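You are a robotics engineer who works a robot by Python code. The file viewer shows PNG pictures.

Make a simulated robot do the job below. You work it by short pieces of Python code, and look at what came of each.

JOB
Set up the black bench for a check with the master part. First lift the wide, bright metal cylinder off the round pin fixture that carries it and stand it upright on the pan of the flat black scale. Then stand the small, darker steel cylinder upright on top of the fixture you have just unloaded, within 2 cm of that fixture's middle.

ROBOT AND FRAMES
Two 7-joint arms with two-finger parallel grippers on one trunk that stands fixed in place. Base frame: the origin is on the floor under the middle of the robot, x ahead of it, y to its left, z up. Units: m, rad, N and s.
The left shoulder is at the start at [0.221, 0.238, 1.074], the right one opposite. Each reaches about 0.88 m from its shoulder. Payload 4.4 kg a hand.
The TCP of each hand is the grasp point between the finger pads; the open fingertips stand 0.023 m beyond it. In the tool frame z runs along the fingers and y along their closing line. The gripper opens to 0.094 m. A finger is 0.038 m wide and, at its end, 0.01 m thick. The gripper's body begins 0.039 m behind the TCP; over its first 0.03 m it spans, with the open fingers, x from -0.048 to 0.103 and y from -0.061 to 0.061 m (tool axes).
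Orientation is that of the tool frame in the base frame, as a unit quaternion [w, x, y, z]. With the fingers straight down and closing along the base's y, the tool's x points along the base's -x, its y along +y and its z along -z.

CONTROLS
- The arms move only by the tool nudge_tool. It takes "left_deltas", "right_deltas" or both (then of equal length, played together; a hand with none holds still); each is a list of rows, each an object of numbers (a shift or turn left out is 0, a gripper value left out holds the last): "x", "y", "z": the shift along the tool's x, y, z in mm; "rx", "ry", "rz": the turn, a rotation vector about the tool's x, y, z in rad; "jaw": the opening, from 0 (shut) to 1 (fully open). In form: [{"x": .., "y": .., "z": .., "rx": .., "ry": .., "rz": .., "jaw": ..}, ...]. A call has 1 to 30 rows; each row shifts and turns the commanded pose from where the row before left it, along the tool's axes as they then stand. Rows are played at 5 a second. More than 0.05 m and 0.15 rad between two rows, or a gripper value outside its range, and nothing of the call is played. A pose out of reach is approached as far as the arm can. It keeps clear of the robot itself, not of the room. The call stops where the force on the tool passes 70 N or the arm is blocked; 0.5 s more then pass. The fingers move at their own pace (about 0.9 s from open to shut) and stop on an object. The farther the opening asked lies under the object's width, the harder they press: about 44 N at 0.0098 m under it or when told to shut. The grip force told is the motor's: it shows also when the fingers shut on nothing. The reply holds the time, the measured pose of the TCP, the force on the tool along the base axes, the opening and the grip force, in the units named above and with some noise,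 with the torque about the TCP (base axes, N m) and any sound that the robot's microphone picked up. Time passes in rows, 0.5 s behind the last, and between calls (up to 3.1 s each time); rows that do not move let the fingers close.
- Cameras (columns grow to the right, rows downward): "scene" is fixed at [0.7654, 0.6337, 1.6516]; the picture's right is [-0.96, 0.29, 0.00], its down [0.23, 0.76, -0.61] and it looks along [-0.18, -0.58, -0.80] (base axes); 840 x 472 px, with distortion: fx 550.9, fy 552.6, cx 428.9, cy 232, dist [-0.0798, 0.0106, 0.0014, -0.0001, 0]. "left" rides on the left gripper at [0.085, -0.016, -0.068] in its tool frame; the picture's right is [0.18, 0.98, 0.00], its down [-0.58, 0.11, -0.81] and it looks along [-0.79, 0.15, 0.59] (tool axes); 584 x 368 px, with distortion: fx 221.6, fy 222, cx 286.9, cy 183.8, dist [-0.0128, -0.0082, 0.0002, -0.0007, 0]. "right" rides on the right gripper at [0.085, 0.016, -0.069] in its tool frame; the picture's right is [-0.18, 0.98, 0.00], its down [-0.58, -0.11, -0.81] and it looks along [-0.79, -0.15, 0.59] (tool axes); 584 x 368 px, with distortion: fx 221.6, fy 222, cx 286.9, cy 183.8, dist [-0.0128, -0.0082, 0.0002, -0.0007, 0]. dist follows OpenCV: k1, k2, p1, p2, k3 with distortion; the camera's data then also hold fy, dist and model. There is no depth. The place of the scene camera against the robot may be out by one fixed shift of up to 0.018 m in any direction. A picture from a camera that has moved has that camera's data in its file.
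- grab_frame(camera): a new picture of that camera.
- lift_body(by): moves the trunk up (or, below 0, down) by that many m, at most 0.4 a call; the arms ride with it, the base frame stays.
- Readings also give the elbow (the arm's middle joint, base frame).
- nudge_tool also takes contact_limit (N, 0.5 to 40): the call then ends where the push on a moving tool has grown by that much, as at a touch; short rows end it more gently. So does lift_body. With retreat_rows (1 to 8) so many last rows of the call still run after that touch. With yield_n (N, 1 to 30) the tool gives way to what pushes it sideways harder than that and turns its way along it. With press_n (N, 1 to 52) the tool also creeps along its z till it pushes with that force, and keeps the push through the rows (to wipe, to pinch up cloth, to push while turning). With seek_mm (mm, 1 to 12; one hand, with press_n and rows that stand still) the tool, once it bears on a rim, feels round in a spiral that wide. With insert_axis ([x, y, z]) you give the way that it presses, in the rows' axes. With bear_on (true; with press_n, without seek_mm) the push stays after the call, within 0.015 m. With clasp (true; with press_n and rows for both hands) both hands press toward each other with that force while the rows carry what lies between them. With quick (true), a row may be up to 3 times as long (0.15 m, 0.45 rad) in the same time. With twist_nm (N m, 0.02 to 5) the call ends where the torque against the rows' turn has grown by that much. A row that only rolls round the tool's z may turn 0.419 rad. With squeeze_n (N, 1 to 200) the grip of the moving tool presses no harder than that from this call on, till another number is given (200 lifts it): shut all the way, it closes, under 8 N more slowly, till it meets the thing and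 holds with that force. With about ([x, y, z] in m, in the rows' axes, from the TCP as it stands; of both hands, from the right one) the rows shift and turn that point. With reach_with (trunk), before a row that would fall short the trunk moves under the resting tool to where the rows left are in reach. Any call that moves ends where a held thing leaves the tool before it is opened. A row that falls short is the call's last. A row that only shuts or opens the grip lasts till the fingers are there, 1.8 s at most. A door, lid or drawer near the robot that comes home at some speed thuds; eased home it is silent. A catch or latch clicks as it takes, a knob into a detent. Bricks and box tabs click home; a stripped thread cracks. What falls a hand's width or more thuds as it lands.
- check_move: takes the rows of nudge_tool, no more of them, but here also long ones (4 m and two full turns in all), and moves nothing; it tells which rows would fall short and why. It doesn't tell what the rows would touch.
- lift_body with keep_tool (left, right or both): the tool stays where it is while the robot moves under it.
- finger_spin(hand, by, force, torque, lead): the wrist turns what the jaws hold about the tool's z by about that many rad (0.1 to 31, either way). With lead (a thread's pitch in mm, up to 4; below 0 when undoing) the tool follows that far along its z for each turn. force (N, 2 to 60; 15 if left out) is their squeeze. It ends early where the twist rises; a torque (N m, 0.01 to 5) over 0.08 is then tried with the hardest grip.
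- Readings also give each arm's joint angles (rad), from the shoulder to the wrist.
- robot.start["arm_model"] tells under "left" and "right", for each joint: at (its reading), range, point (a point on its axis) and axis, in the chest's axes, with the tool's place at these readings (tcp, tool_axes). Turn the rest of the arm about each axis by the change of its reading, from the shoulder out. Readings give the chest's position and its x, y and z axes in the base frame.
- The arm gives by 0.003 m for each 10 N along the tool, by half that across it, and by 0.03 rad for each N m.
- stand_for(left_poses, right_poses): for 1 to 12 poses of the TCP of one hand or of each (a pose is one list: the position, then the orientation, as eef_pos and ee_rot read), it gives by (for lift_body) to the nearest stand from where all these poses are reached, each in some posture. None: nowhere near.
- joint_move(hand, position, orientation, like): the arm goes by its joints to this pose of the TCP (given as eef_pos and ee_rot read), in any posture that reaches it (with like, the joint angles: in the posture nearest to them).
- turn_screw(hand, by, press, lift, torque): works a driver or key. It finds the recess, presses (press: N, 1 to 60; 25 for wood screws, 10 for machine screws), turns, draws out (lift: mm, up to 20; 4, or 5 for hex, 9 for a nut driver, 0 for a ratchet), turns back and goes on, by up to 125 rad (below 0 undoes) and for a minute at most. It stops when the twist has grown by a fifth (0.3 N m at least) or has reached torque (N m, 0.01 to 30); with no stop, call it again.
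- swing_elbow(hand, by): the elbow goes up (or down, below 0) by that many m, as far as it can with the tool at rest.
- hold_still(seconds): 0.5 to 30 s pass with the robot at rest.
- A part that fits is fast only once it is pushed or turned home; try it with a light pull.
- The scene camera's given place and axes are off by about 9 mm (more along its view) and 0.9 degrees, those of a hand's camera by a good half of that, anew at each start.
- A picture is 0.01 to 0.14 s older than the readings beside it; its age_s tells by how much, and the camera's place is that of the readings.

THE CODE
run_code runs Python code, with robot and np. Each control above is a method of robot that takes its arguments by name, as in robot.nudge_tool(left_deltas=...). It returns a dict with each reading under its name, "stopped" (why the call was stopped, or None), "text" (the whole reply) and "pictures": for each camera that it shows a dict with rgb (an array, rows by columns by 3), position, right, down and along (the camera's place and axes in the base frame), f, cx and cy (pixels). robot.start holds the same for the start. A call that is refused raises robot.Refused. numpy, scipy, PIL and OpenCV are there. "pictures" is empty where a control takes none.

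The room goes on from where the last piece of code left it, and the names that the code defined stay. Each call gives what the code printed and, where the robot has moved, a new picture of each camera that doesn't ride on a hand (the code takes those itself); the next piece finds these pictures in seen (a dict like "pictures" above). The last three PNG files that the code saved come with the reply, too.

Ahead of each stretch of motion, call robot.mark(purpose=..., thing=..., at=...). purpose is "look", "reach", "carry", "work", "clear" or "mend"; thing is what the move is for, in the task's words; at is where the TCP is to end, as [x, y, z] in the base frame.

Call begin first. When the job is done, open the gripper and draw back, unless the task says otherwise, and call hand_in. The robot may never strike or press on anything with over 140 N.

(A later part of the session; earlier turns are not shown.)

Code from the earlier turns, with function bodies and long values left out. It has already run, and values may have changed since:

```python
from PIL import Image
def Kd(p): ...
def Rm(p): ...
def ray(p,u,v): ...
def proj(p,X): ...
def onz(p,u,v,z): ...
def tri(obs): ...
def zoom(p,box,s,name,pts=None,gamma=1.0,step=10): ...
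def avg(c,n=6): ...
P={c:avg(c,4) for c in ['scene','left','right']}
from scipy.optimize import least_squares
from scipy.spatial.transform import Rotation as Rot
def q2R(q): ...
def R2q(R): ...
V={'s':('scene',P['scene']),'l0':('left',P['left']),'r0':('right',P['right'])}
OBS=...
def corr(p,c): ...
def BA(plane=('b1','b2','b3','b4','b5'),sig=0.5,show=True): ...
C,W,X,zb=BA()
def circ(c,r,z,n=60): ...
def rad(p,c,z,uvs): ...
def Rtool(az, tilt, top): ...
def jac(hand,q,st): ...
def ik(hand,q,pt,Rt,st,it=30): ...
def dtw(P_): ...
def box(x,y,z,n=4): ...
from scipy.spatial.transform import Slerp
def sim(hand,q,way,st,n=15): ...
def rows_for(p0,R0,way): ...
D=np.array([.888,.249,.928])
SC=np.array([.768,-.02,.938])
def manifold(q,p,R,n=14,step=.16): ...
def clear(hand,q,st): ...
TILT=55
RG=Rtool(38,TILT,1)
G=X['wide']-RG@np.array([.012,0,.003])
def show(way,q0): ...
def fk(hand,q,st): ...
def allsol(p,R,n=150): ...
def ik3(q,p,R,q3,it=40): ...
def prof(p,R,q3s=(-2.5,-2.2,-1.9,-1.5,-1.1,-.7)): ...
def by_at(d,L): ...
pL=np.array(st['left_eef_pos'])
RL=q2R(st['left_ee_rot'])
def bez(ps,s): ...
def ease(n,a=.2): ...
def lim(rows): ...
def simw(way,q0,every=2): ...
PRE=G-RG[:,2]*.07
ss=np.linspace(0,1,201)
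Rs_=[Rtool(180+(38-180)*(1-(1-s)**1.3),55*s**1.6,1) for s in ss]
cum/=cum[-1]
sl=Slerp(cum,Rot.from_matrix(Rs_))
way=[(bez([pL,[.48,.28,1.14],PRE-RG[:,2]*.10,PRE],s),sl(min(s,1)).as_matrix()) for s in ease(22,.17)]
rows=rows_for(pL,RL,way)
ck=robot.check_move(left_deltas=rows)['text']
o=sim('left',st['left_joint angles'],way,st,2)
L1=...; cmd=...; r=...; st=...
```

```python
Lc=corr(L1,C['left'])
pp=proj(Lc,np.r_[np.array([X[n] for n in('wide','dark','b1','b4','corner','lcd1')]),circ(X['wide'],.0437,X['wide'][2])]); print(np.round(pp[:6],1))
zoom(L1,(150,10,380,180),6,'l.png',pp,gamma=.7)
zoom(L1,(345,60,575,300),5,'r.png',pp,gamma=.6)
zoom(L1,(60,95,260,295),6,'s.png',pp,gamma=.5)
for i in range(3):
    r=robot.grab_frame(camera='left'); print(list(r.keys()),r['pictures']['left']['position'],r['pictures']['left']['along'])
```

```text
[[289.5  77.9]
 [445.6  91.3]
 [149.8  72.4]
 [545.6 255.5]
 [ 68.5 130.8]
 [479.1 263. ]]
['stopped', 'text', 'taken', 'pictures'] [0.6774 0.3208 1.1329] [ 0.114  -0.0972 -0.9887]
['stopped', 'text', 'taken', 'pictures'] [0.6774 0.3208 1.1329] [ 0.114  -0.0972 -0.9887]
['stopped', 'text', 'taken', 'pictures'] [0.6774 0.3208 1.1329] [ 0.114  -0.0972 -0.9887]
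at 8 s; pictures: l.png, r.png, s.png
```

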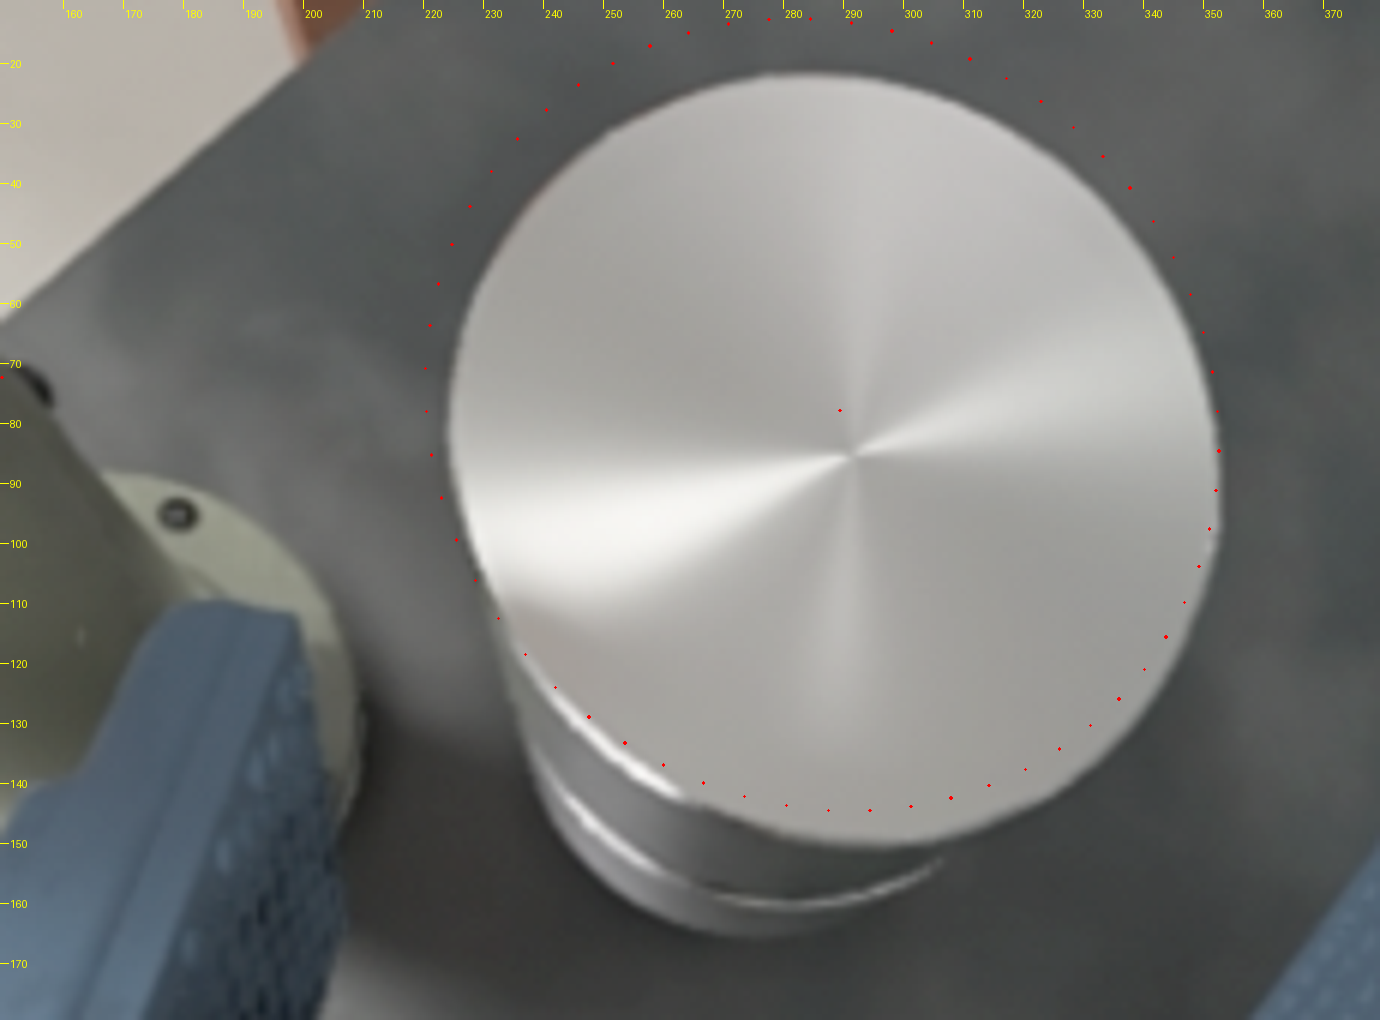

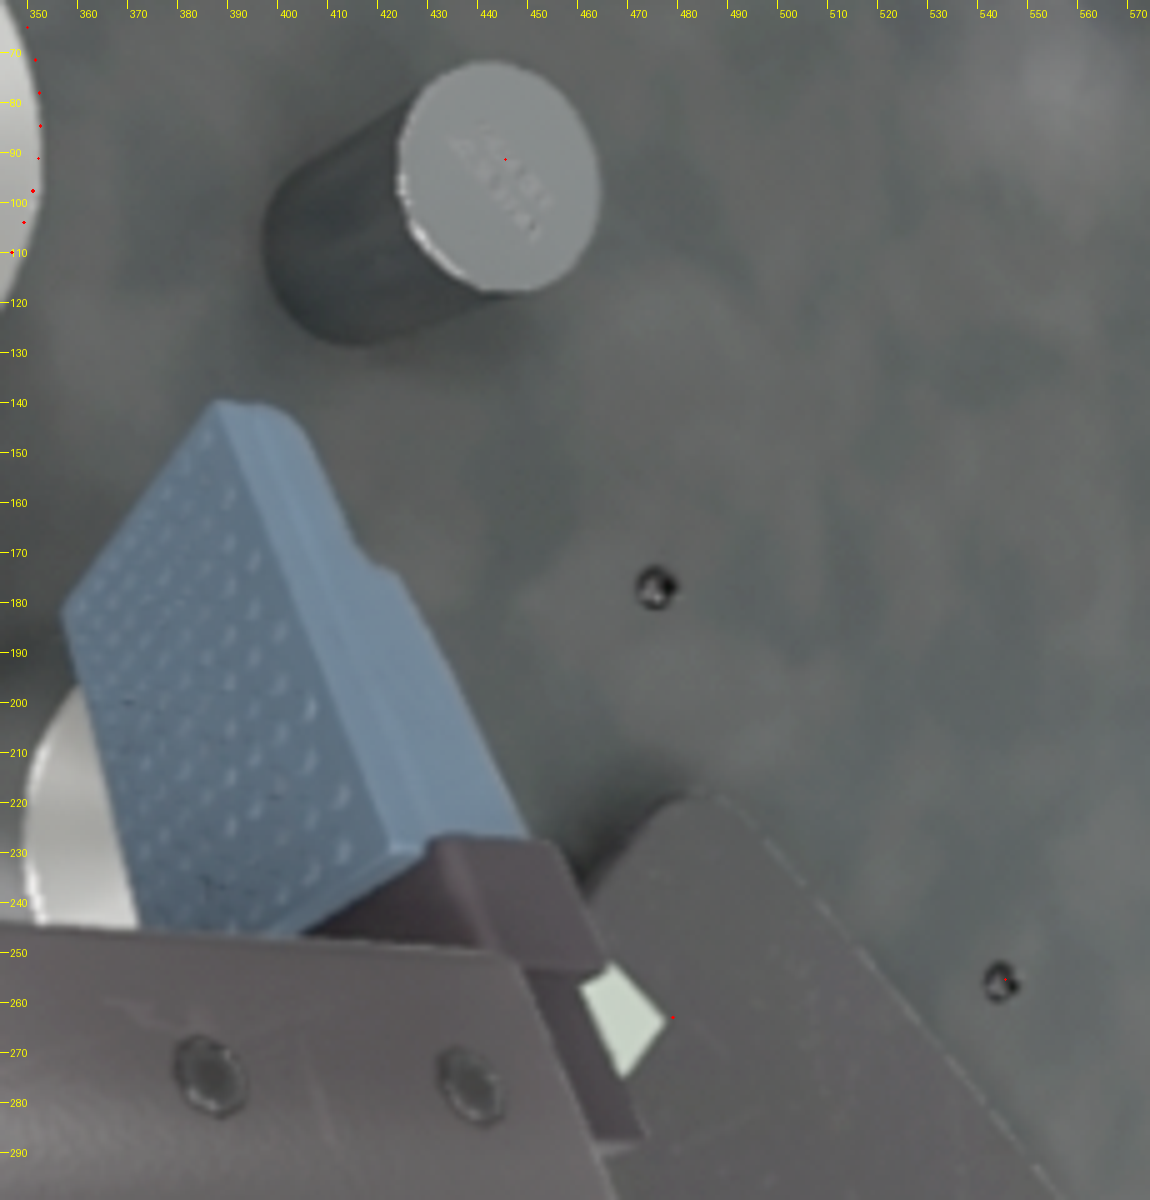

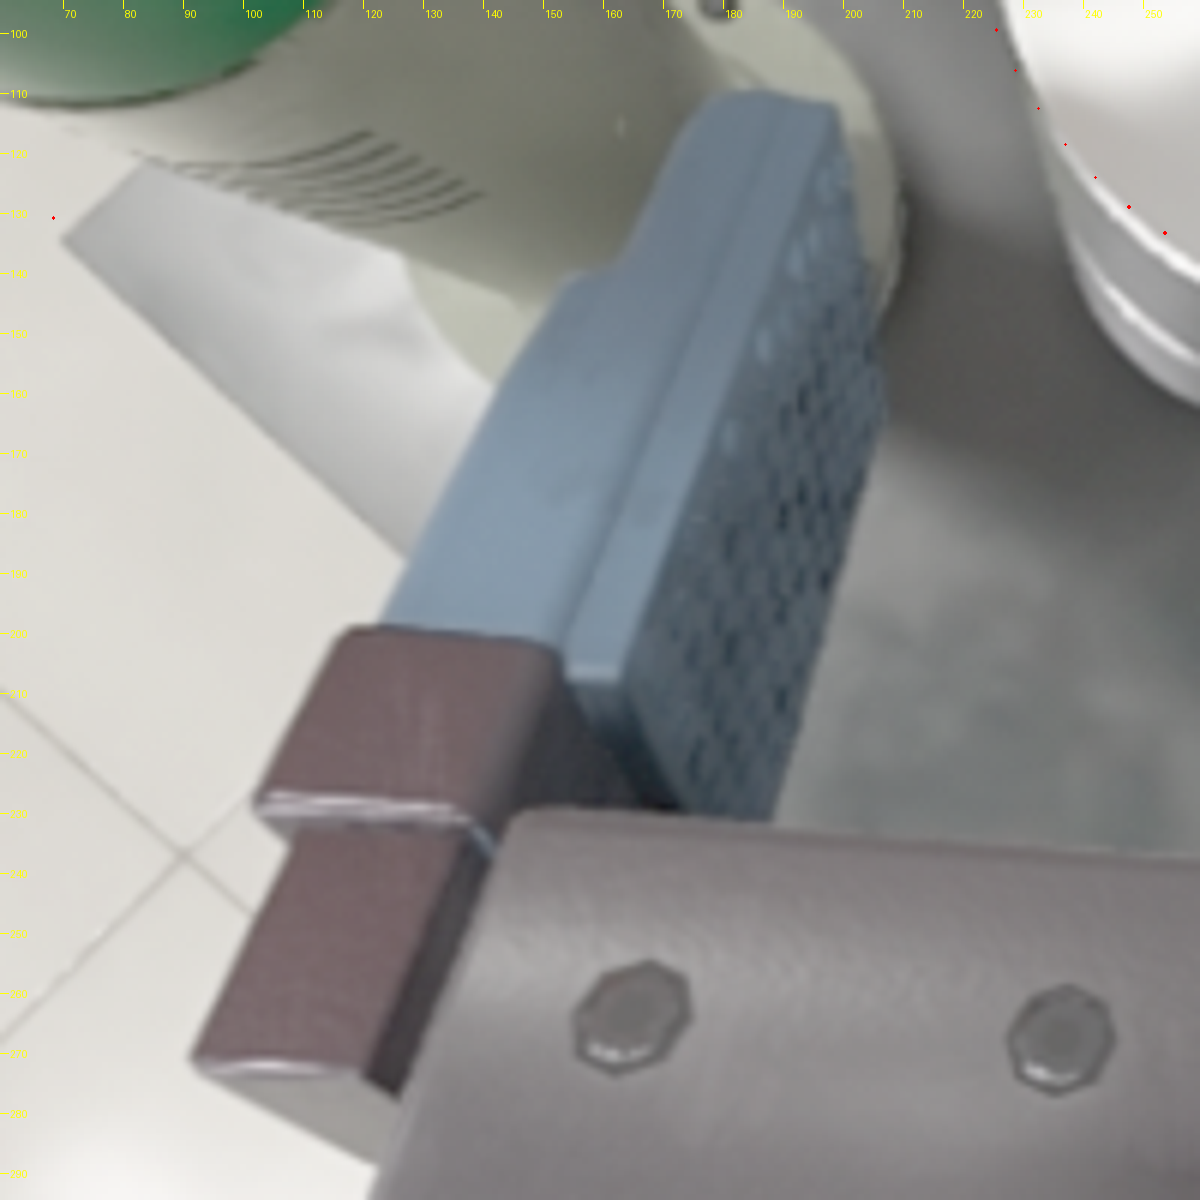

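```python
V['l1']=('left',L1)
OBS['wide']['l1']=(291.6,85.3); OBS['dark']['l1']=(444,95.2); OBS['b4']['l1']=(544.8,255.8); OBS['lcd1']['l1']=(477.9,263.8)
OBS['corner']['l1']=(69.3,134.5); OBS['b6']={'s':(264.7,283.5),'l1':(475.8,177)}; OBS['tw3']={'s':(440,439.3),'l1':(179.2,95.3)}
OBS['lcd2']={'s':(313.8,246.4),'l1':(467,251.6)}
pT=np.array(st['left_eef_pos']);RT=q2R(st['left_ee_rot'])
def totool(p,pT,RT):
    q=dict(p); q['position']=RT.T@(p['position']-pT)
    for k in('right','down','along'): q[k]=RT.T@p[k]
    return q
LT=totool(L1,pT,RT); print(LT['position'],LT['along'])
L0T=totool(P['left'],np.array(robot.start['left_eef_pos']),q2R(robot.start['left_ee_rot'])); print(L0T['position'],L0T['along'])
FP=[((198.8,112),(388,139.5)),((207,163),(356.6,181.7)),((163,207.3),(422.7,229.5)),((164.8,264),(439,276.8)),((236.3,267.8),(386.5,274.8))]
def BA(plane=('b1','b2','b3','b4','b5','b6'),sig=0.5):
    names=list(OBS); cams=['scene','left','right']; hv=[k for k in V if k!='s']
    X0=np.array([tri([(V[k][1],*uv) for k,uv in OBS[n].items()])[0] for n in names])
    g0=np.array([.017,.023,-.017,.023,.018,-.02,.022,-.047,.04,.02]); o=29+6*len(hv)
    def views(x):
        C={c:x[6*i:6*i+6] for i,c in enumerate(cams)}
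        return C,{k:corr(p,C[c]+(x[29+6*hv.index(k):35+6*hv.index(k)] if k in hv else 0)) for k,(c,p) in V.items()}
    def f(x):
        C,W=views(x); X=x[o:].reshape(-1,3); r=[]; g=x[19:29]
        cam=corr(LT,C['left'])
        for (a,b),(gx,gy,gz) in zip(FP,[(g[0],.047,g[1]),(g[2],.047,g[3]),(g[4],.047,g[5]),(g[6],g[8],g[7]),(g[6],g[9],g[7])]):
            r+=list(((proj(cam,[[gx,-gy,gz],[gx,gy,gz]])-[a,b])/.7).ravel())
        r+=[(g[1]-.023)/.001,(g[3]-g[1])/.0005,(g[0]+g[2])/.0007]
        for n,Xi in zip(names,X):
            for k,uv in OBS[n].items(): r+=list((proj(W[k],Xi)[0]-uv)/sig)
            if n in plane: r.append((Xi[2]-x[18])/0.0005)
        r+=list(C['scene']/np.array([.009,.009,.011,.01,.01,.01]))
        for c in cams[1:]: r+=list(C[c]/np.array([.003,.003,.004,.006,.006,.006]))
        r+=list(x[29:o]/np.tile([.0007]*3+[.002]*3,len(hv)))
        return np.array(r)
    s=least_squares(f,np.r_[np.zeros(18),.885,g0,np.zeros(6*len(hv)),X0.ravel()],x_scale=0.01)
    C,W=views(s.x); X=s.x[o:].reshape(-1,3); sd=np.sqrt(np.diag(np.linalg.inv(s.jac.T@s.jac)))
    print('cost',s.cost,'plane',s.x[18],sd[18],'g',np.round(s.x[19:29],4),np.round(s.fun[:23],1)); print({c:np.round(v,4) for c,v in C.items()}); print(np.round(s.x[29:o],4))
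    for i,(n,Xi) in enumerate(zip(names,X)): print(n,np.round(Xi,4),np.round(sd[o+3*i:o+3+3*i],4),[np.round(proj(W[k],Xi)[0]-uv,1).tolist() for k,uv in OBS[n].items()])
    return C,W,dict(zip(names,X)),s.x[18]
C,W,X,zb=BA()
print('r',rad(W['l1'],X['wide'],X['wide'][2],[(224.3,81),(283,21.7),(352.9,92),(294,150.3)]),rad(W['s'],X['wide'],X['wide'][2],[(347.2,364),(416.6,361),(383,330),(380,395.3)]))
def intool(Xw,k):
    cam=corr(LT,C['left']); return cam['position']+Rm(cam)@(Rm(W[k]).T@(Xw-W[k]['position']))
print('in tool',intool(X['wide'],'l1'),RT.T@(X['wide']-pT), 'cmd',cmd[0],pT)
```

```text
[ 0.08682866 -0.01552246 -0.07049537] [-0.79197749  0.14897486  0.59207236]
[ 0.08626143 -0.017      -0.06937266] [-0.79051382  0.1495      0.59388221]
cost 17.263164758530554 plane 0.881053719572438 0.0017379098064250976 g [ 0.0182  0.022  -0.0183  0.0222  0.0181 -0.0282  0.026  -0.0479  0.0386
  0.0212] [ 0.3 -0.7 -0.8  0.3  0.   1.   0.7 -0.9 -0.3  0.2 -0.1 -0.3 -0.2  0.1
 -0.2 -0.1  0.2  0.1  0.2 -0.1 -1.   0.3 -0.1]
{'scene': array([-0.0023,  0.0146,  0.0003, -0.0121,  0.0013, -0.0011]), 'left': array([-0.0039, -0.0049,  0.0038,  0.0016,  0.0019,  0.0019]), 'right': array([-0.0001, -0.0005,  0.0002, -0.008 ,  0.0058, -0.007 ])}
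[ 0.0002  0.0001  0.     -0.      0.0008  0.0002 -0.     -0.      0.
 -0.0009  0.0006 -0.0008  0.0002  0.0002 -0.     -0.0003  0.0001  0.0009]
wide [0.7448 0.3552 0.9854] [0.0012 0.0009 0.0016] [[-0.1, -0.1], [-0.4, -0.1], [0.2, -0.4], [0.0, -0.2]]
tw1 [0.6473 0.4624 0.8931] [0.0012 0.0012 0.0021] [[0.0, 0.0], [-0.0, 0.0]]
tw2 [0.6771 0.399  0.8931] [0.0012 0.0011 0.0021] [[0.0, 0.1], [-0.1, 0.0]]
b1 [0.6889 0.4837 0.8811] [0.0013 0.0012 0.0018] [[0.1, 0.1], [-0.3, 0.0]]
b2 [0.6102 0.1844 0.8811] [0.0012 0.0013 0.0018] [[0.4, 0.2], [-0.2, 0.3]]
b3 [ 0.6117 -0.0344  0.8811] [0.0014 0.0017 0.0018] [[0.1, 0.2], [-0.1, -0.0], [-0.1, 0.1]]
b4 [ 0.8941 -0.0406  0.8809] [0.0021 0.0019 0.0018] [[-0.2, 0.0], [0.2, 0.6], [-0.1, 0.3], [-0.3, 0.3]]
b5 [ 0.6258 -0.4793  0.8811] [0.0024 0.0045 0.0018] [[-0.2, -0.1], [0.1, -0.2]]
corner [0.5877 0.4993 0.8749] [0.001  0.0012 0.0017] [[-0.1, -0.2], [0.7, 0.1], [0.1, 0.1]]
dark [0.8885 0.2494 0.9253] [0.0019 0.0011 0.0018] [[0.2, 0.2], [0.1, -0.3], [0.3, 0.0]]
logo [ 0.7705 -0.0976  0.8982] [0.0019 0.0021 0.002 ] [[0.1, 0.1], [0.1, 0.0], [-0.2, 0.2]]
lcd1 [0.8002 0.064  0.8983] [0.0016 0.0015 0.0018] [[-0.1, 0.2], [0.1, -0.3], [0.1, 0.2]]
tare [0.7141 0.0767 0.9006] [0.0015 0.0016 0.0021] [[-0.1, -0.2], [0.2, -0.1]]
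corner2 [ 0.5879 -0.573   0.8785] [0.0026 0.0062 0.003 ] [[0.0, 0.0], [-0.0, 0.0]]
b6 [0.8901 0.1259 0.8811] [0.0019 0.0014 0.0018] [[-0.0, 0.1], [0.0, 0.1]]
tw3 [0.6941 0.445  0.8921] [0.0011 0.0011 0.0019] [[-0.3, 0.0], [-0.2, 0.1]]
lcd2 [0.7996 0.0894 0.9002] [0.0017 0.0025 0.0028] [[0.1, -0.5], [-0.1, -0.3]]
r [0.0433, 0.043, 0.0432, 0.0433] [0.0436, 0.0445, 0.0436, 0.0446]
in tool [ 0.00880225 -0.00106948  0.07519969] [ 0.00870526 -0.00082537  0.07501844] cmd [0.69226348 0.31445452 1.02216636] [0.693  0.3136 1.0213]
at 8 s; pictures: none, as the robot has not moved
```

```python
def go(way,jaw=None,check=True,**kw):
    global cmd,st
    rows=rows_for(cmd[0],cmd[1],way)
    if jaw is not None:
        for r_,j in zip(rows,np.broadcast_to(jaw,len(rows))): r_['jaw']=float(j)
    if check:
        ck=robot.check_move(left_deltas=rows)['text']
        if 'every row' not in ck: raise Exception(ck)
    r=robot.nudge_tool(left_deltas=rows,**kw); st=r
    cmd=(np.array(way[-1][0]),way[-1][1]) if not r['stopped'] else (np.array(r['left_eef_pos']),q2R(r['left_ee_rot']))
    print('stopped:',r['stopped']); print('\n'.join(l for l in r['text'].split('\n') if not l.startswith(('right','chest axes'))))
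    return r
G=cmd[0]+RG@(intool(X['wide'],'l1')-[.012,0,.003]); print(G)
robot.mark(purpose='reach',thing='wide, bright metal cylinder',at=[float(v) for v in G])
p0=cmd[0].copy()
go([(p0+(G-p0)*s,RG) for s in ease(10,.15)],contact_limit=8)
L2=avg('left',3); V['l2']=('left',L2)
zoom(L2,(0,0,584,368),2,'l.png',proj(corr(L2,C['left']),np.r_[[X['wide']],circ(X['wide'],.0432,X['wide'][2])]),step=50)
```

```text
[0.73676466 0.35057983 0.97813488]
stopped: None
time: 11.2
left_eef_pos: [0.7367, 0.3503, 0.9779]
left_ee_rot: [-0.151, 0.839, 0.288, 0.435]
left_force: [-0.1, -0.1, -0.7]
left_moment: [0.04, -0.03, 0.02]
left_finger_gap: 0.094
left_grasp_force: 0.1
left_joint angles: [1.342, 1.042, -1.522, 1.571, 0.497, -1.274, -1.274]
left_elbow: [0.3936, 0.4771, 1.212]
left joints allow a turn about the tool's z of: [2.269, -5.585]
trunk travel left (down, up): [-0.239, 0.15]
chest position: [0.0626, -0.0004, 1.2296]
at 11 s; pictures: scene, l.png
```

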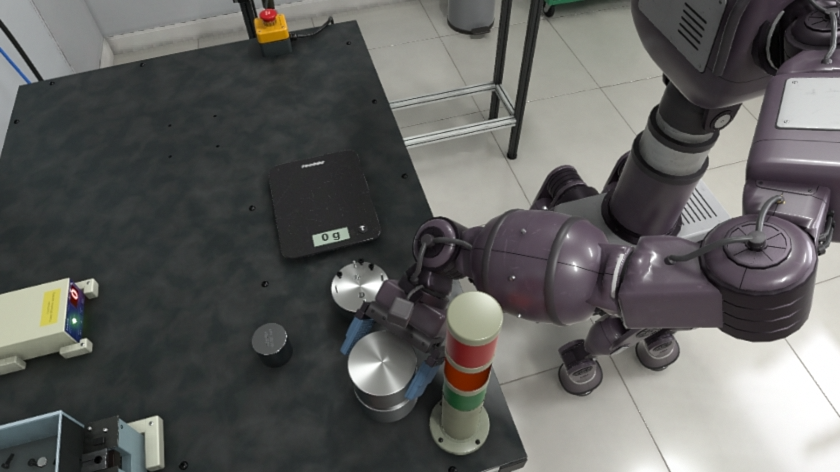

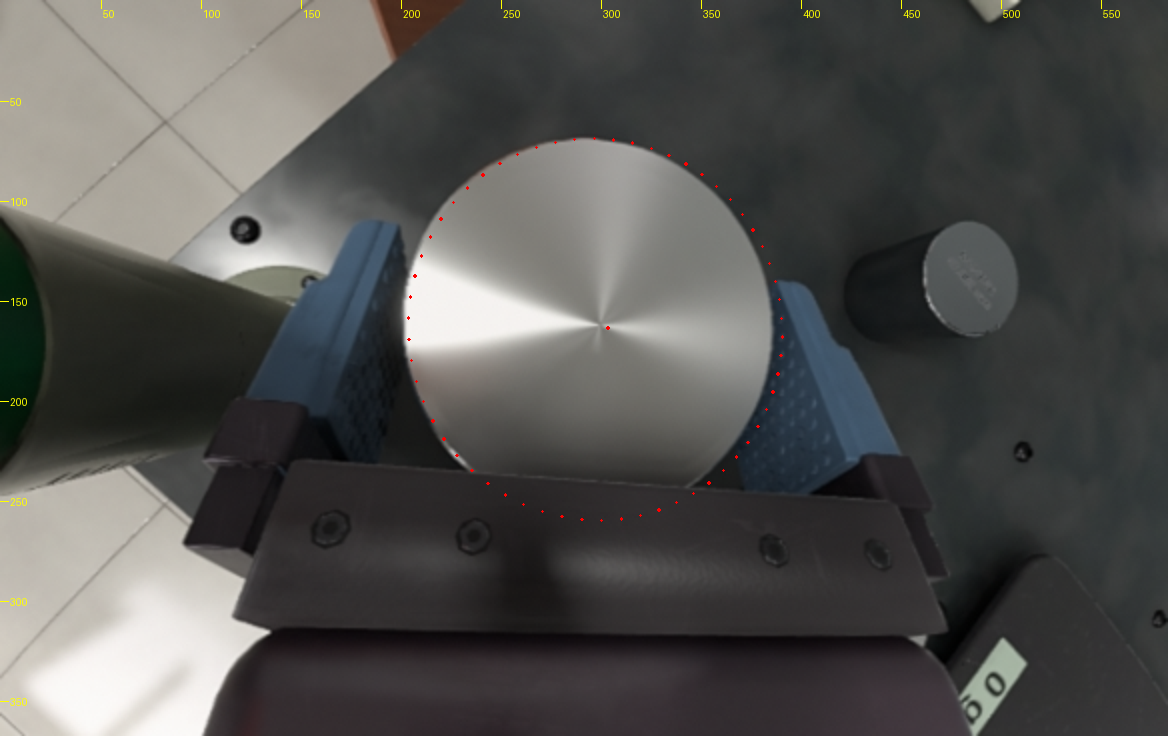

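```python
camT=corr(LT,C['left']); up=RG.T@[0,0,1.]
def circfit_tool(uvs,r,c0,up):
    def f(c):
        o=[]
        for uv in uvs:
            d=ray(camT,*uv); p=camT['position']+d*((c-camT['position'])@up)/(d@up); o.append(np.linalg.norm(p-c)-r)
        return o
    s=least_squares(f,c0,x_scale=.01); return s.x,np.round(s.fun,4)
ct,e=circfit_tool([(201.5,157),(290,68.5),(385.7,165),(233,234),(343,243)],.0432,np.array([.012,0,.003]),up); print(ct,e)
r=robot.nudge_tool(left_deltas=[{'jaw':0.0}]); st=r
print(r['stopped'],r['left_finger_gap'],r['left_grasp_force'],r['left_force'],r['left_moment'],r['left_eef_pos'])
if not r['stopped'] and r['left_finger_gap']>.078 and r['left_grasp_force']>30:
    robot.mark(purpose='carry',thing='wide, bright metal cylinder',at=[0.762,-0.02,0.937])
    go([(G+[0,0,.04*s],RG) for s in ease(5,.4)])
    L3=avg('left',2); zoom(L3,(0,0,584,368),2,'l.png',step=50)
    zoom(avg('scene',2),(300,250,520,440),5,'s.png',gamma=.7)
```

```text
[0.01251374 0.00058483 0.00385938] [-0.0003  0.0001 -0.      0.0003 -0.0001]
None 0.0877 44.0 [0.4, 0.1, 1.5] [-0.02, 0.02, -0.01] [0.7359, 0.3498, 0.9777]
stopped: None
time: 13.8
left_eef_pos: [0.7366, 0.3491, 1.018]
left_ee_rot: [-0.149, 0.84, 0.287, 0.435]
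left_force: [1.1, 0.1, -6.8]
left_moment: [-0.06, 0.05, -0.02]
left_finger_gap: 0.0877
left_grasp_force: 44.5
left_joint angles: [1.389, 1.086, -1.494, 1.621, 0.55, -1.309, -1.323]
left_elbow: [0.3905, 0.4871, 1.2313]
left joints allow a turn about the tool's z of: [2.269, -5.76]
trunk travel left (down, up): [-0.239, 0.15]
chest position: [0.0637, 0.0002, 1.2295]
at 14 s; pictures: scene, l.png, s.png
```

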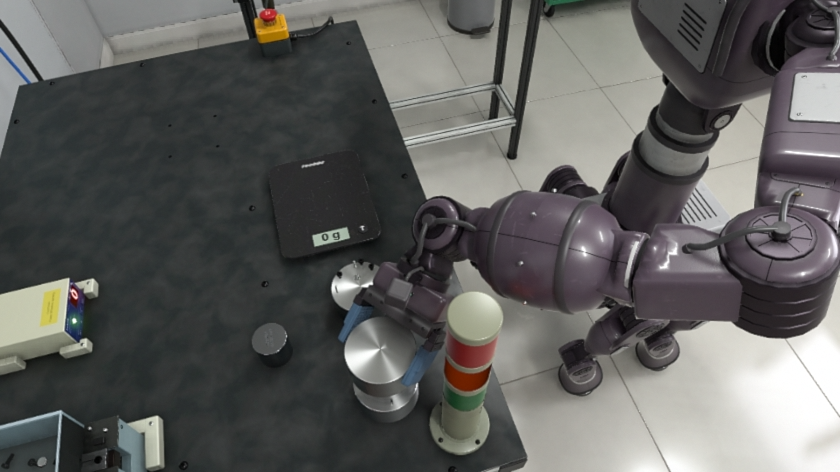

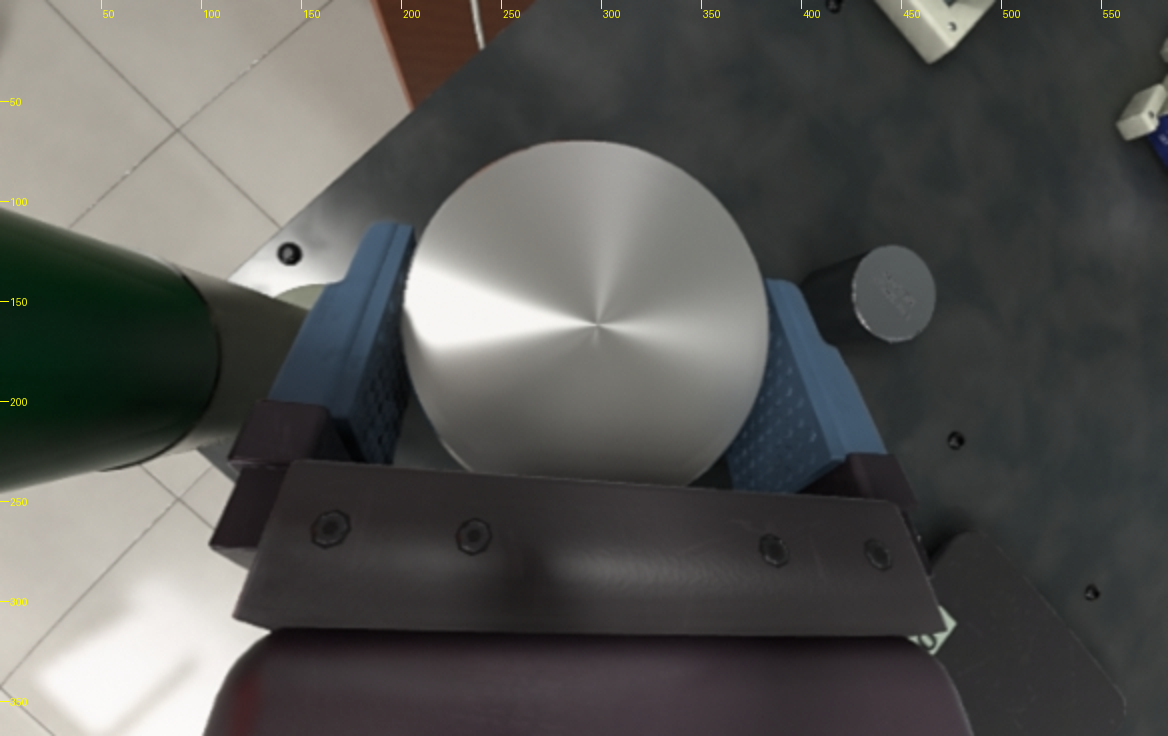

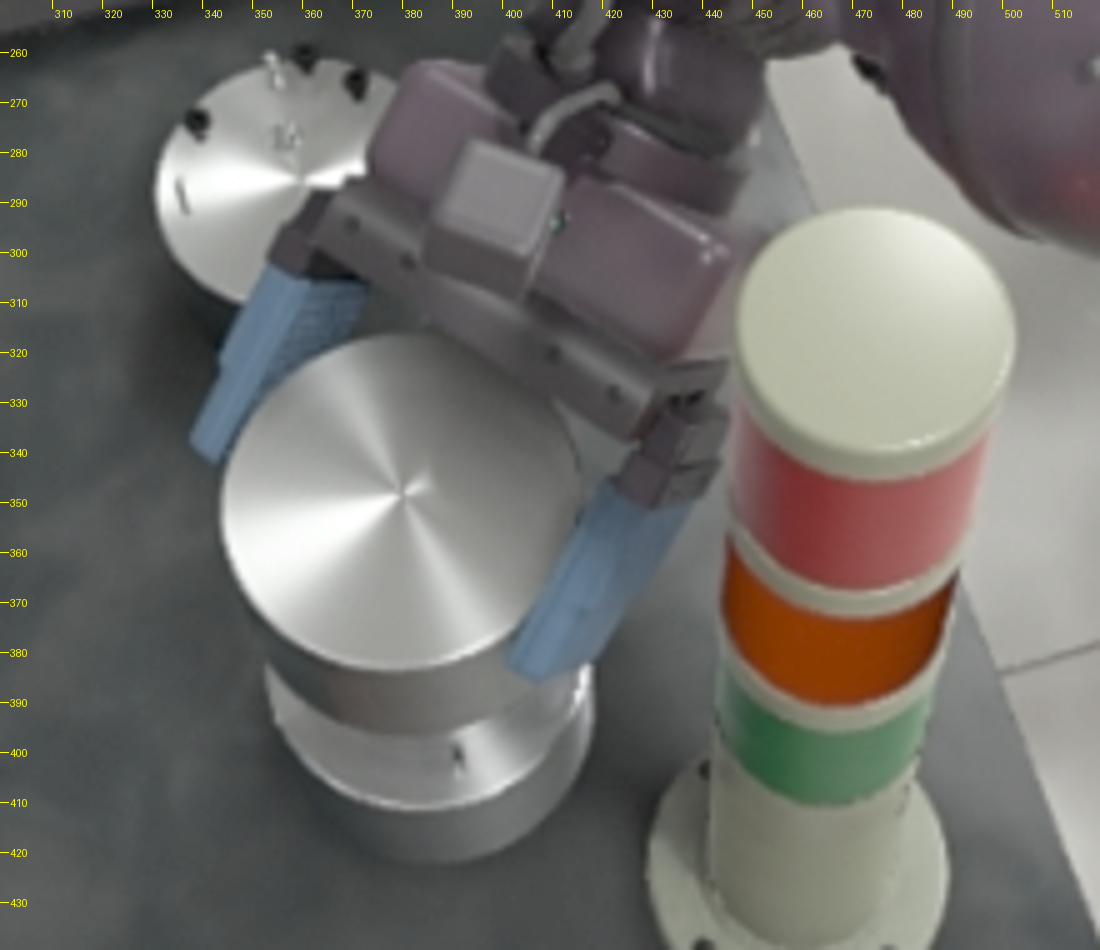

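```python
S=W['s']; ztop=X['wide'][2]+.04; c=onz(S,380,348.2,ztop); print(c,rad(S,c,ztop,[(378,383.5)]))
for h in(.042,.044,.046,.048,.05): print(h,rad(S,c,ztop-h,[(379,396.8)]))
cs=np.array([onz(S,*uv,.8983) for uv in [(267,167),(356,146.5),(382,235),(282,260)]]); print(cs,cs.mean(0))
ct=np.array([.012,0,.004])
RS=Rtool(15,TILT,1); top=np.array([cs.mean(0)[0],cs.mean(0)[1]-.010,.8983+.046]); PS=top-RS@ct; print(PS)
robot.mark(purpose='carry',thing='wide, bright metal cylinder',at=[float(v) for v in PS])
p0=cmd[0].copy(); A=PS+[0,0,.015]
way=[(bez([p0,p0+[.005,-.15,.005],A+[0,.02,.085],A+[0,0,.05],A],s),Rtool(38+(15-38)*min(1,s/.8),TILT,1)) for s in ease(17,.3)]
print(lim(rows_for(cmd[0],cmd[1],way))); q=simw(way,st['left_joint angles'])
go(way)
L4=avg('left',2); zoom(L4,(0,0,584,368),2,'l.png',step=50)
zoom(avg('scene',2),(240,90,460,280),5,'s.png',gamma=.7)
```

```text
[0.74415885 0.35596171 1.0253611 ] [0.0444]
0.042 [0.0452]
0.044 [0.0445]
0.046 [0.0438]
0.048 [0.0431]
0.05 [0.0424]
[[ 0.85345195 -0.1148761   0.8983    ]
 [ 0.68328829 -0.11811109  0.8983    ]
 [ 0.68615823  0.09918263  0.8983    ]
 [ 0.85463657  0.1007232   0.8983    ]] [ 0.76938376 -0.00827034  0.8983    ]
[ 0.75957041 -0.02089982  0.93676448]
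(np.float64(50.88957121910672), np.float64(0.04215962134656824))
[0.738 0.331 1.019] 0.0001 [ 1.4   1.06 -1.49  1.63  0.54 -1.33 -1.32] [0.4  0.48 1.23] {'hand': 0.033, 'wrist': 0.106, 'fore': 0.051, 'upper': 0.173}
[0.74  0.268 1.021] 0.0 [ 1.43  0.96 -1.49  1.63  0.54 -1.39 -1.31] [0.42 0.45 1.22] {'hand': 0.09, 'wrist': 0.163, 'fore': 0.071, 'upper': 0.146}
[0.746 0.171 1.023] 0.0 [ 1.48  0.78 -1.49  1.57  0.55 -1.45 -1.31] [0.45 0.39 1.21] {'hand': 0.184, 'wrist': 0.251, 'fore': 0.087, 'upper': 0.118}
[0.752 0.083 1.02 ] 0.0 [ 1.51  0.6  -1.49  1.45  0.55 -1.45 -1.34] [0.47 0.32 1.2 ] {'hand': 0.269, 'wrist': 0.328, 'fore': 0.1, 'upper': 0.122}
[0.757 0.022 1.009] 0.0 [ 1.53  0.47 -1.49  1.34  0.53 -1.39 -1.37] [0.48 0.27 1.19] {'hand': 0.328, 'wrist': 0.378, 'fore': 0.125, 'upper': 0.145}
[ 0.759 -0.011  0.988] 0.0001 [ 1.52  0.4  -1.51  1.27  0.51 -1.31 -1.4 ] [0.48 0.25 1.18] {'hand': 0.36, 'wrist': 0.401, 'fore': 0.143, 'upper': 0.162}
[ 0.76  -0.02   0.966] 0.0001 [ 1.5   0.35 -1.53  1.21  0.48 -1.29 -1.38] [0.48 0.24 1.17] {'hand': 0.369, 'wrist': 0.409, 'fore': 0.154, 'upper': 0.173}
[ 0.76  -0.021  0.953] 0.0 [ 1.48  0.34 -1.54  1.19  0.47 -1.27 -1.37] [0.47 0.23 1.16] {'hand': 0.37, 'wrist': 0.41, 'fore': 0.158, 'upper': 0.177}
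[ 0.76  -0.021  0.952] 0.0 [ 1.48  0.34 -1.54  1.19  0.47 -1.27 -1.37] [0.47 0.23 1.16] {'hand': 0.37, 'wrist': 0.41, 'fore': 0.158, 'upper': 0.177}
Traceback (most recent call last):
  File "code24", line 11, in <module>
    go(way)
    ~~^^^^^
  File "code22", line 10, in go
    r=robot.nudge_tool(left_deltas=rows,**kw); st=r
Refused: row 6 steps farther than a row can; nothing moved
at 14 s; pictures: scene
```

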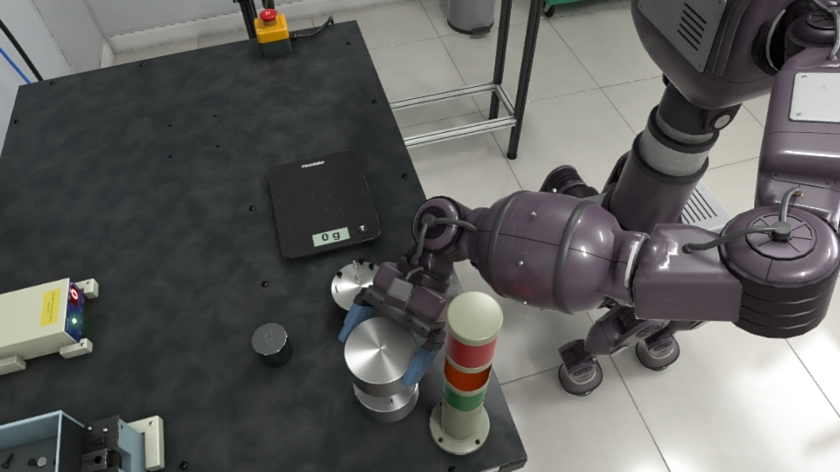

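```python
def arc(ps,n,a=.3):
    t=np.linspace(0,1,300); Q=np.array([bez(ps,s) for s in t]); L=np.r_[0,np.cumsum(np.linalg.norm(np.diff(Q,axis=0),axis=1))]; L/=L[-1]
    return [(bez(ps,np.interp(s,L,t)),s) for s in ease(n,a)]
PS=PS-[0,0,.0015]; A=PS+[0,0,.010]
way=[(p,Rtool(38+(15-38)*min(1,s/.92),TILT,1)) for p,s in arc([p0,p0+[.005,-.15,.005],A+[0,.02,.09],A+[0,0,.055],A],17,.35)]
print(lim(rows_for(cmd[0],cmd[1],way)))
r=go(way)
if not r['stopped']:
    go([(A-[0,0,.002*i],RS) for i in range(1,10)],contact_limit=6)
L4=avg('left',2); zoom(L4,(0,0,584,368),2,'l.png',step=50)
zoom(avg('scene',2),(240,90,460,280),5,'s.png',gamma=.7)
```

```text
(np.float64(37.31931383913269), np.float64(0.03948558573903527))
stopped: None
time: 17.5
left_eef_pos: [0.7591, -0.0212, 0.9439]
left_ee_rot: [-0.06, 0.881, 0.116, 0.455]
left_force: [-0.3, 0.0, -7.0]
left_moment: [-0.02, 0.07, -0.01]
left_finger_gap: 0.0877
left_grasp_force: 43.9
left_joint angles: [1.463, 0.323, -1.536, 1.159, 0.461, -1.251, -1.379]
left_elbow: [0.4693, 0.2284, 1.1543]
left joints allow a turn about the tool's z of: [2.094, -4.363]
trunk travel left (down, up): [-0.239, 0.15]
chest position: [0.0618, -0.0004, 1.2318]
stopped: stopped in row 7 (left hand): the force on the tool changed by as much as was asked; the commanded pose now lies on the row's line, as far along as the tool got
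time: 19.3
left_eef_pos: [0.7588, -0.0229, 0.9362]
left_ee_rot: [-0.06, 0.88, 0.114, 0.457]
left_force: [-0.5, -0.6, -6.9]
left_moment: [-0.01, 0.07, -0.02]
left_finger_gap: 0.0877
left_grasp_force: 44.6
left_joint angles: [1.454, 0.316, -1.541, 1.15, 0.449, -1.244, -1.37]
left_elbow: [0.4693, 0.2248, 1.1499]
left joints allow a turn about the tool's z of: [2.094, -4.189]
trunk travel left (down, up): [-0.24, 0.149]
chest position: [0.0619, -0.0005, 1.2316]
stopped in row 7 (left hand): the force on the tool changed by as much as was asked; the commanded pose now lies on the row's line, as far along as the tool got
at 19 s; pictures: scene, l.png, s.png
```

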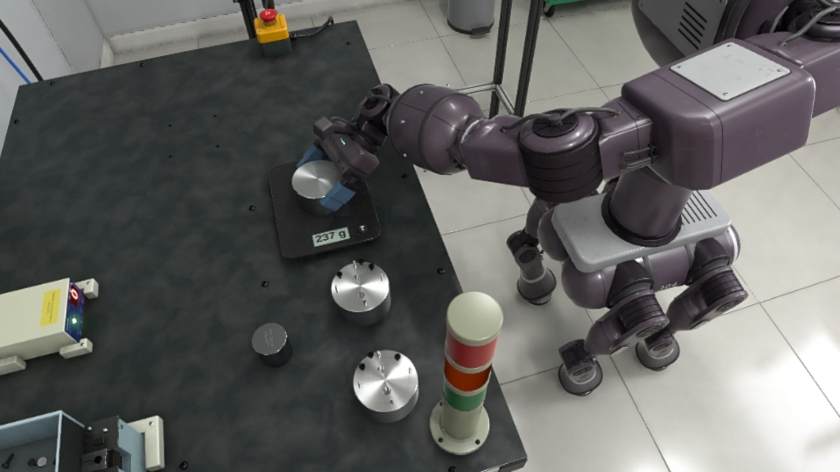

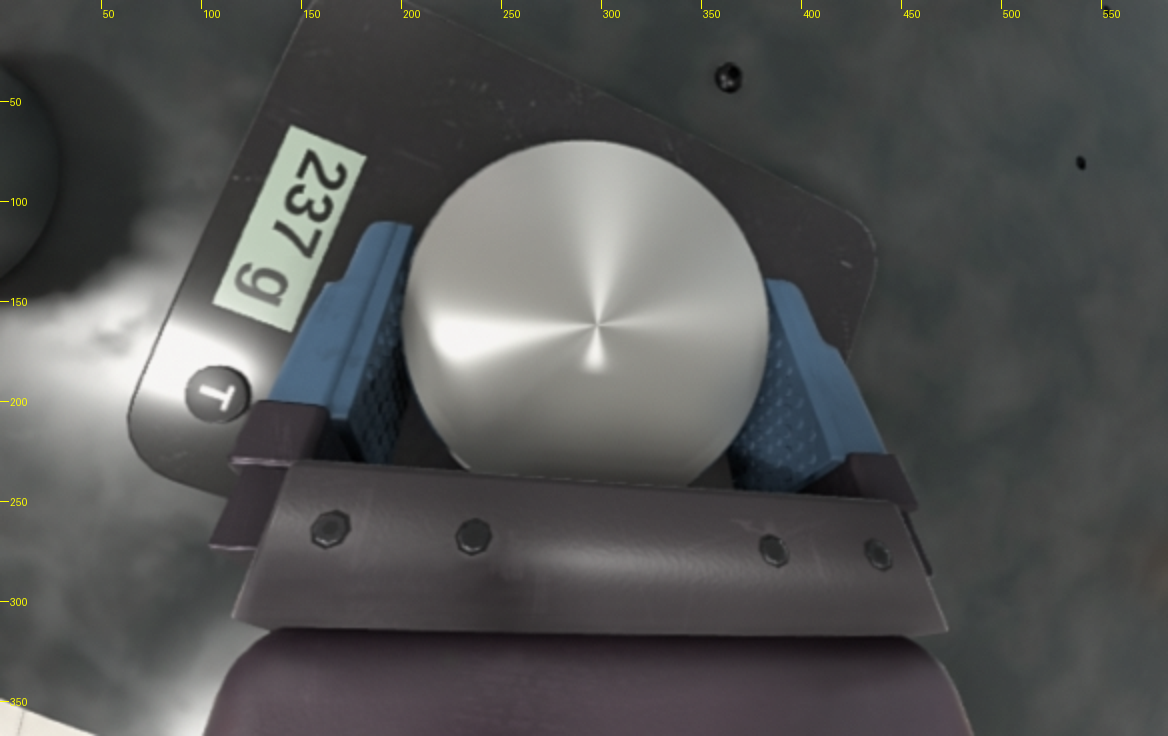

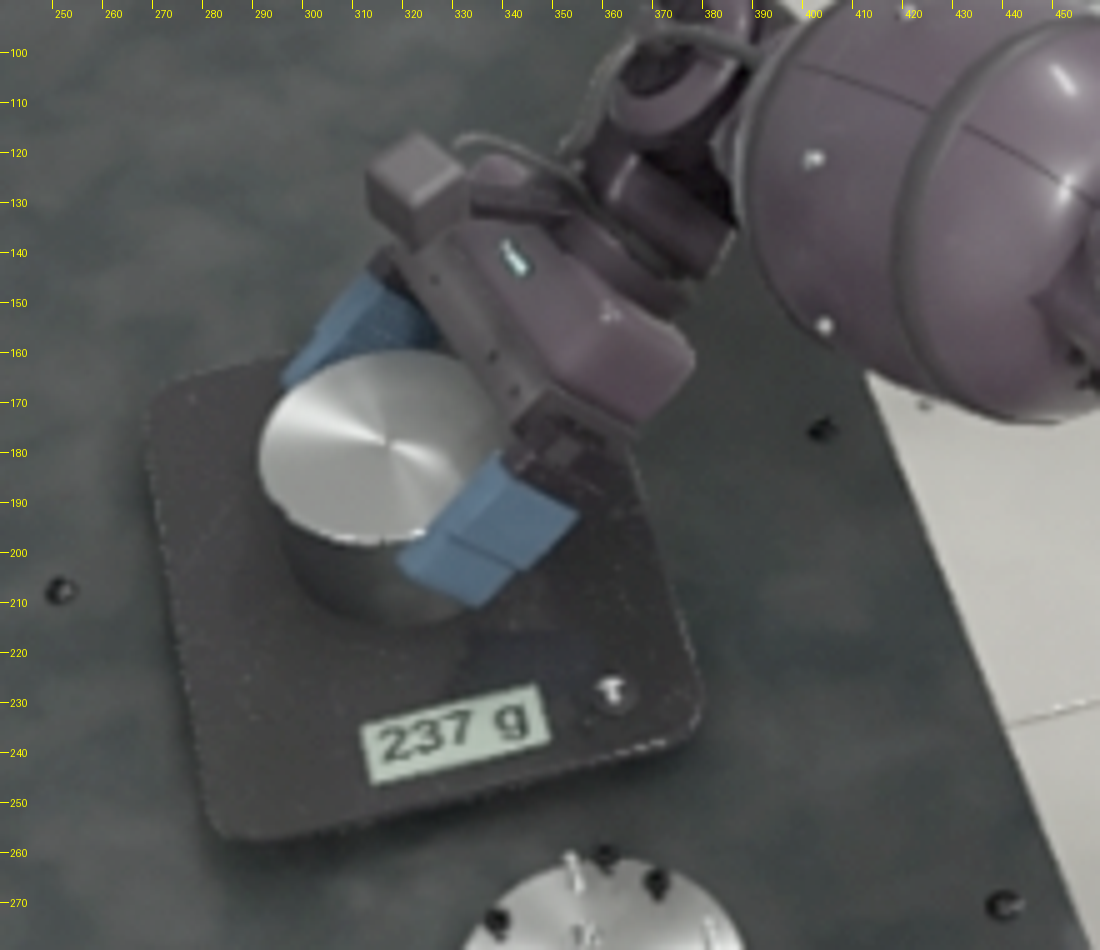

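```python
cmd=(np.array([A[0],A[1],.9362]),RS)
S2=avg('scene',6)
zoom(S2,(345,340,430,428),12,'s.png',gamma=1.0)
V['l3']=('left',L3)
zoom(L2,(410,95,530,240),8,'l.png',proj(corr(L2,C['left']),np.r_[[X['dark'],X['b6']],circ(X['dark'],.025,X['dark'][2]),circ(X['dark'],.025,.880)]),gamma=.6)
```

```text
at 19 s; pictures: s.png, l.png
```

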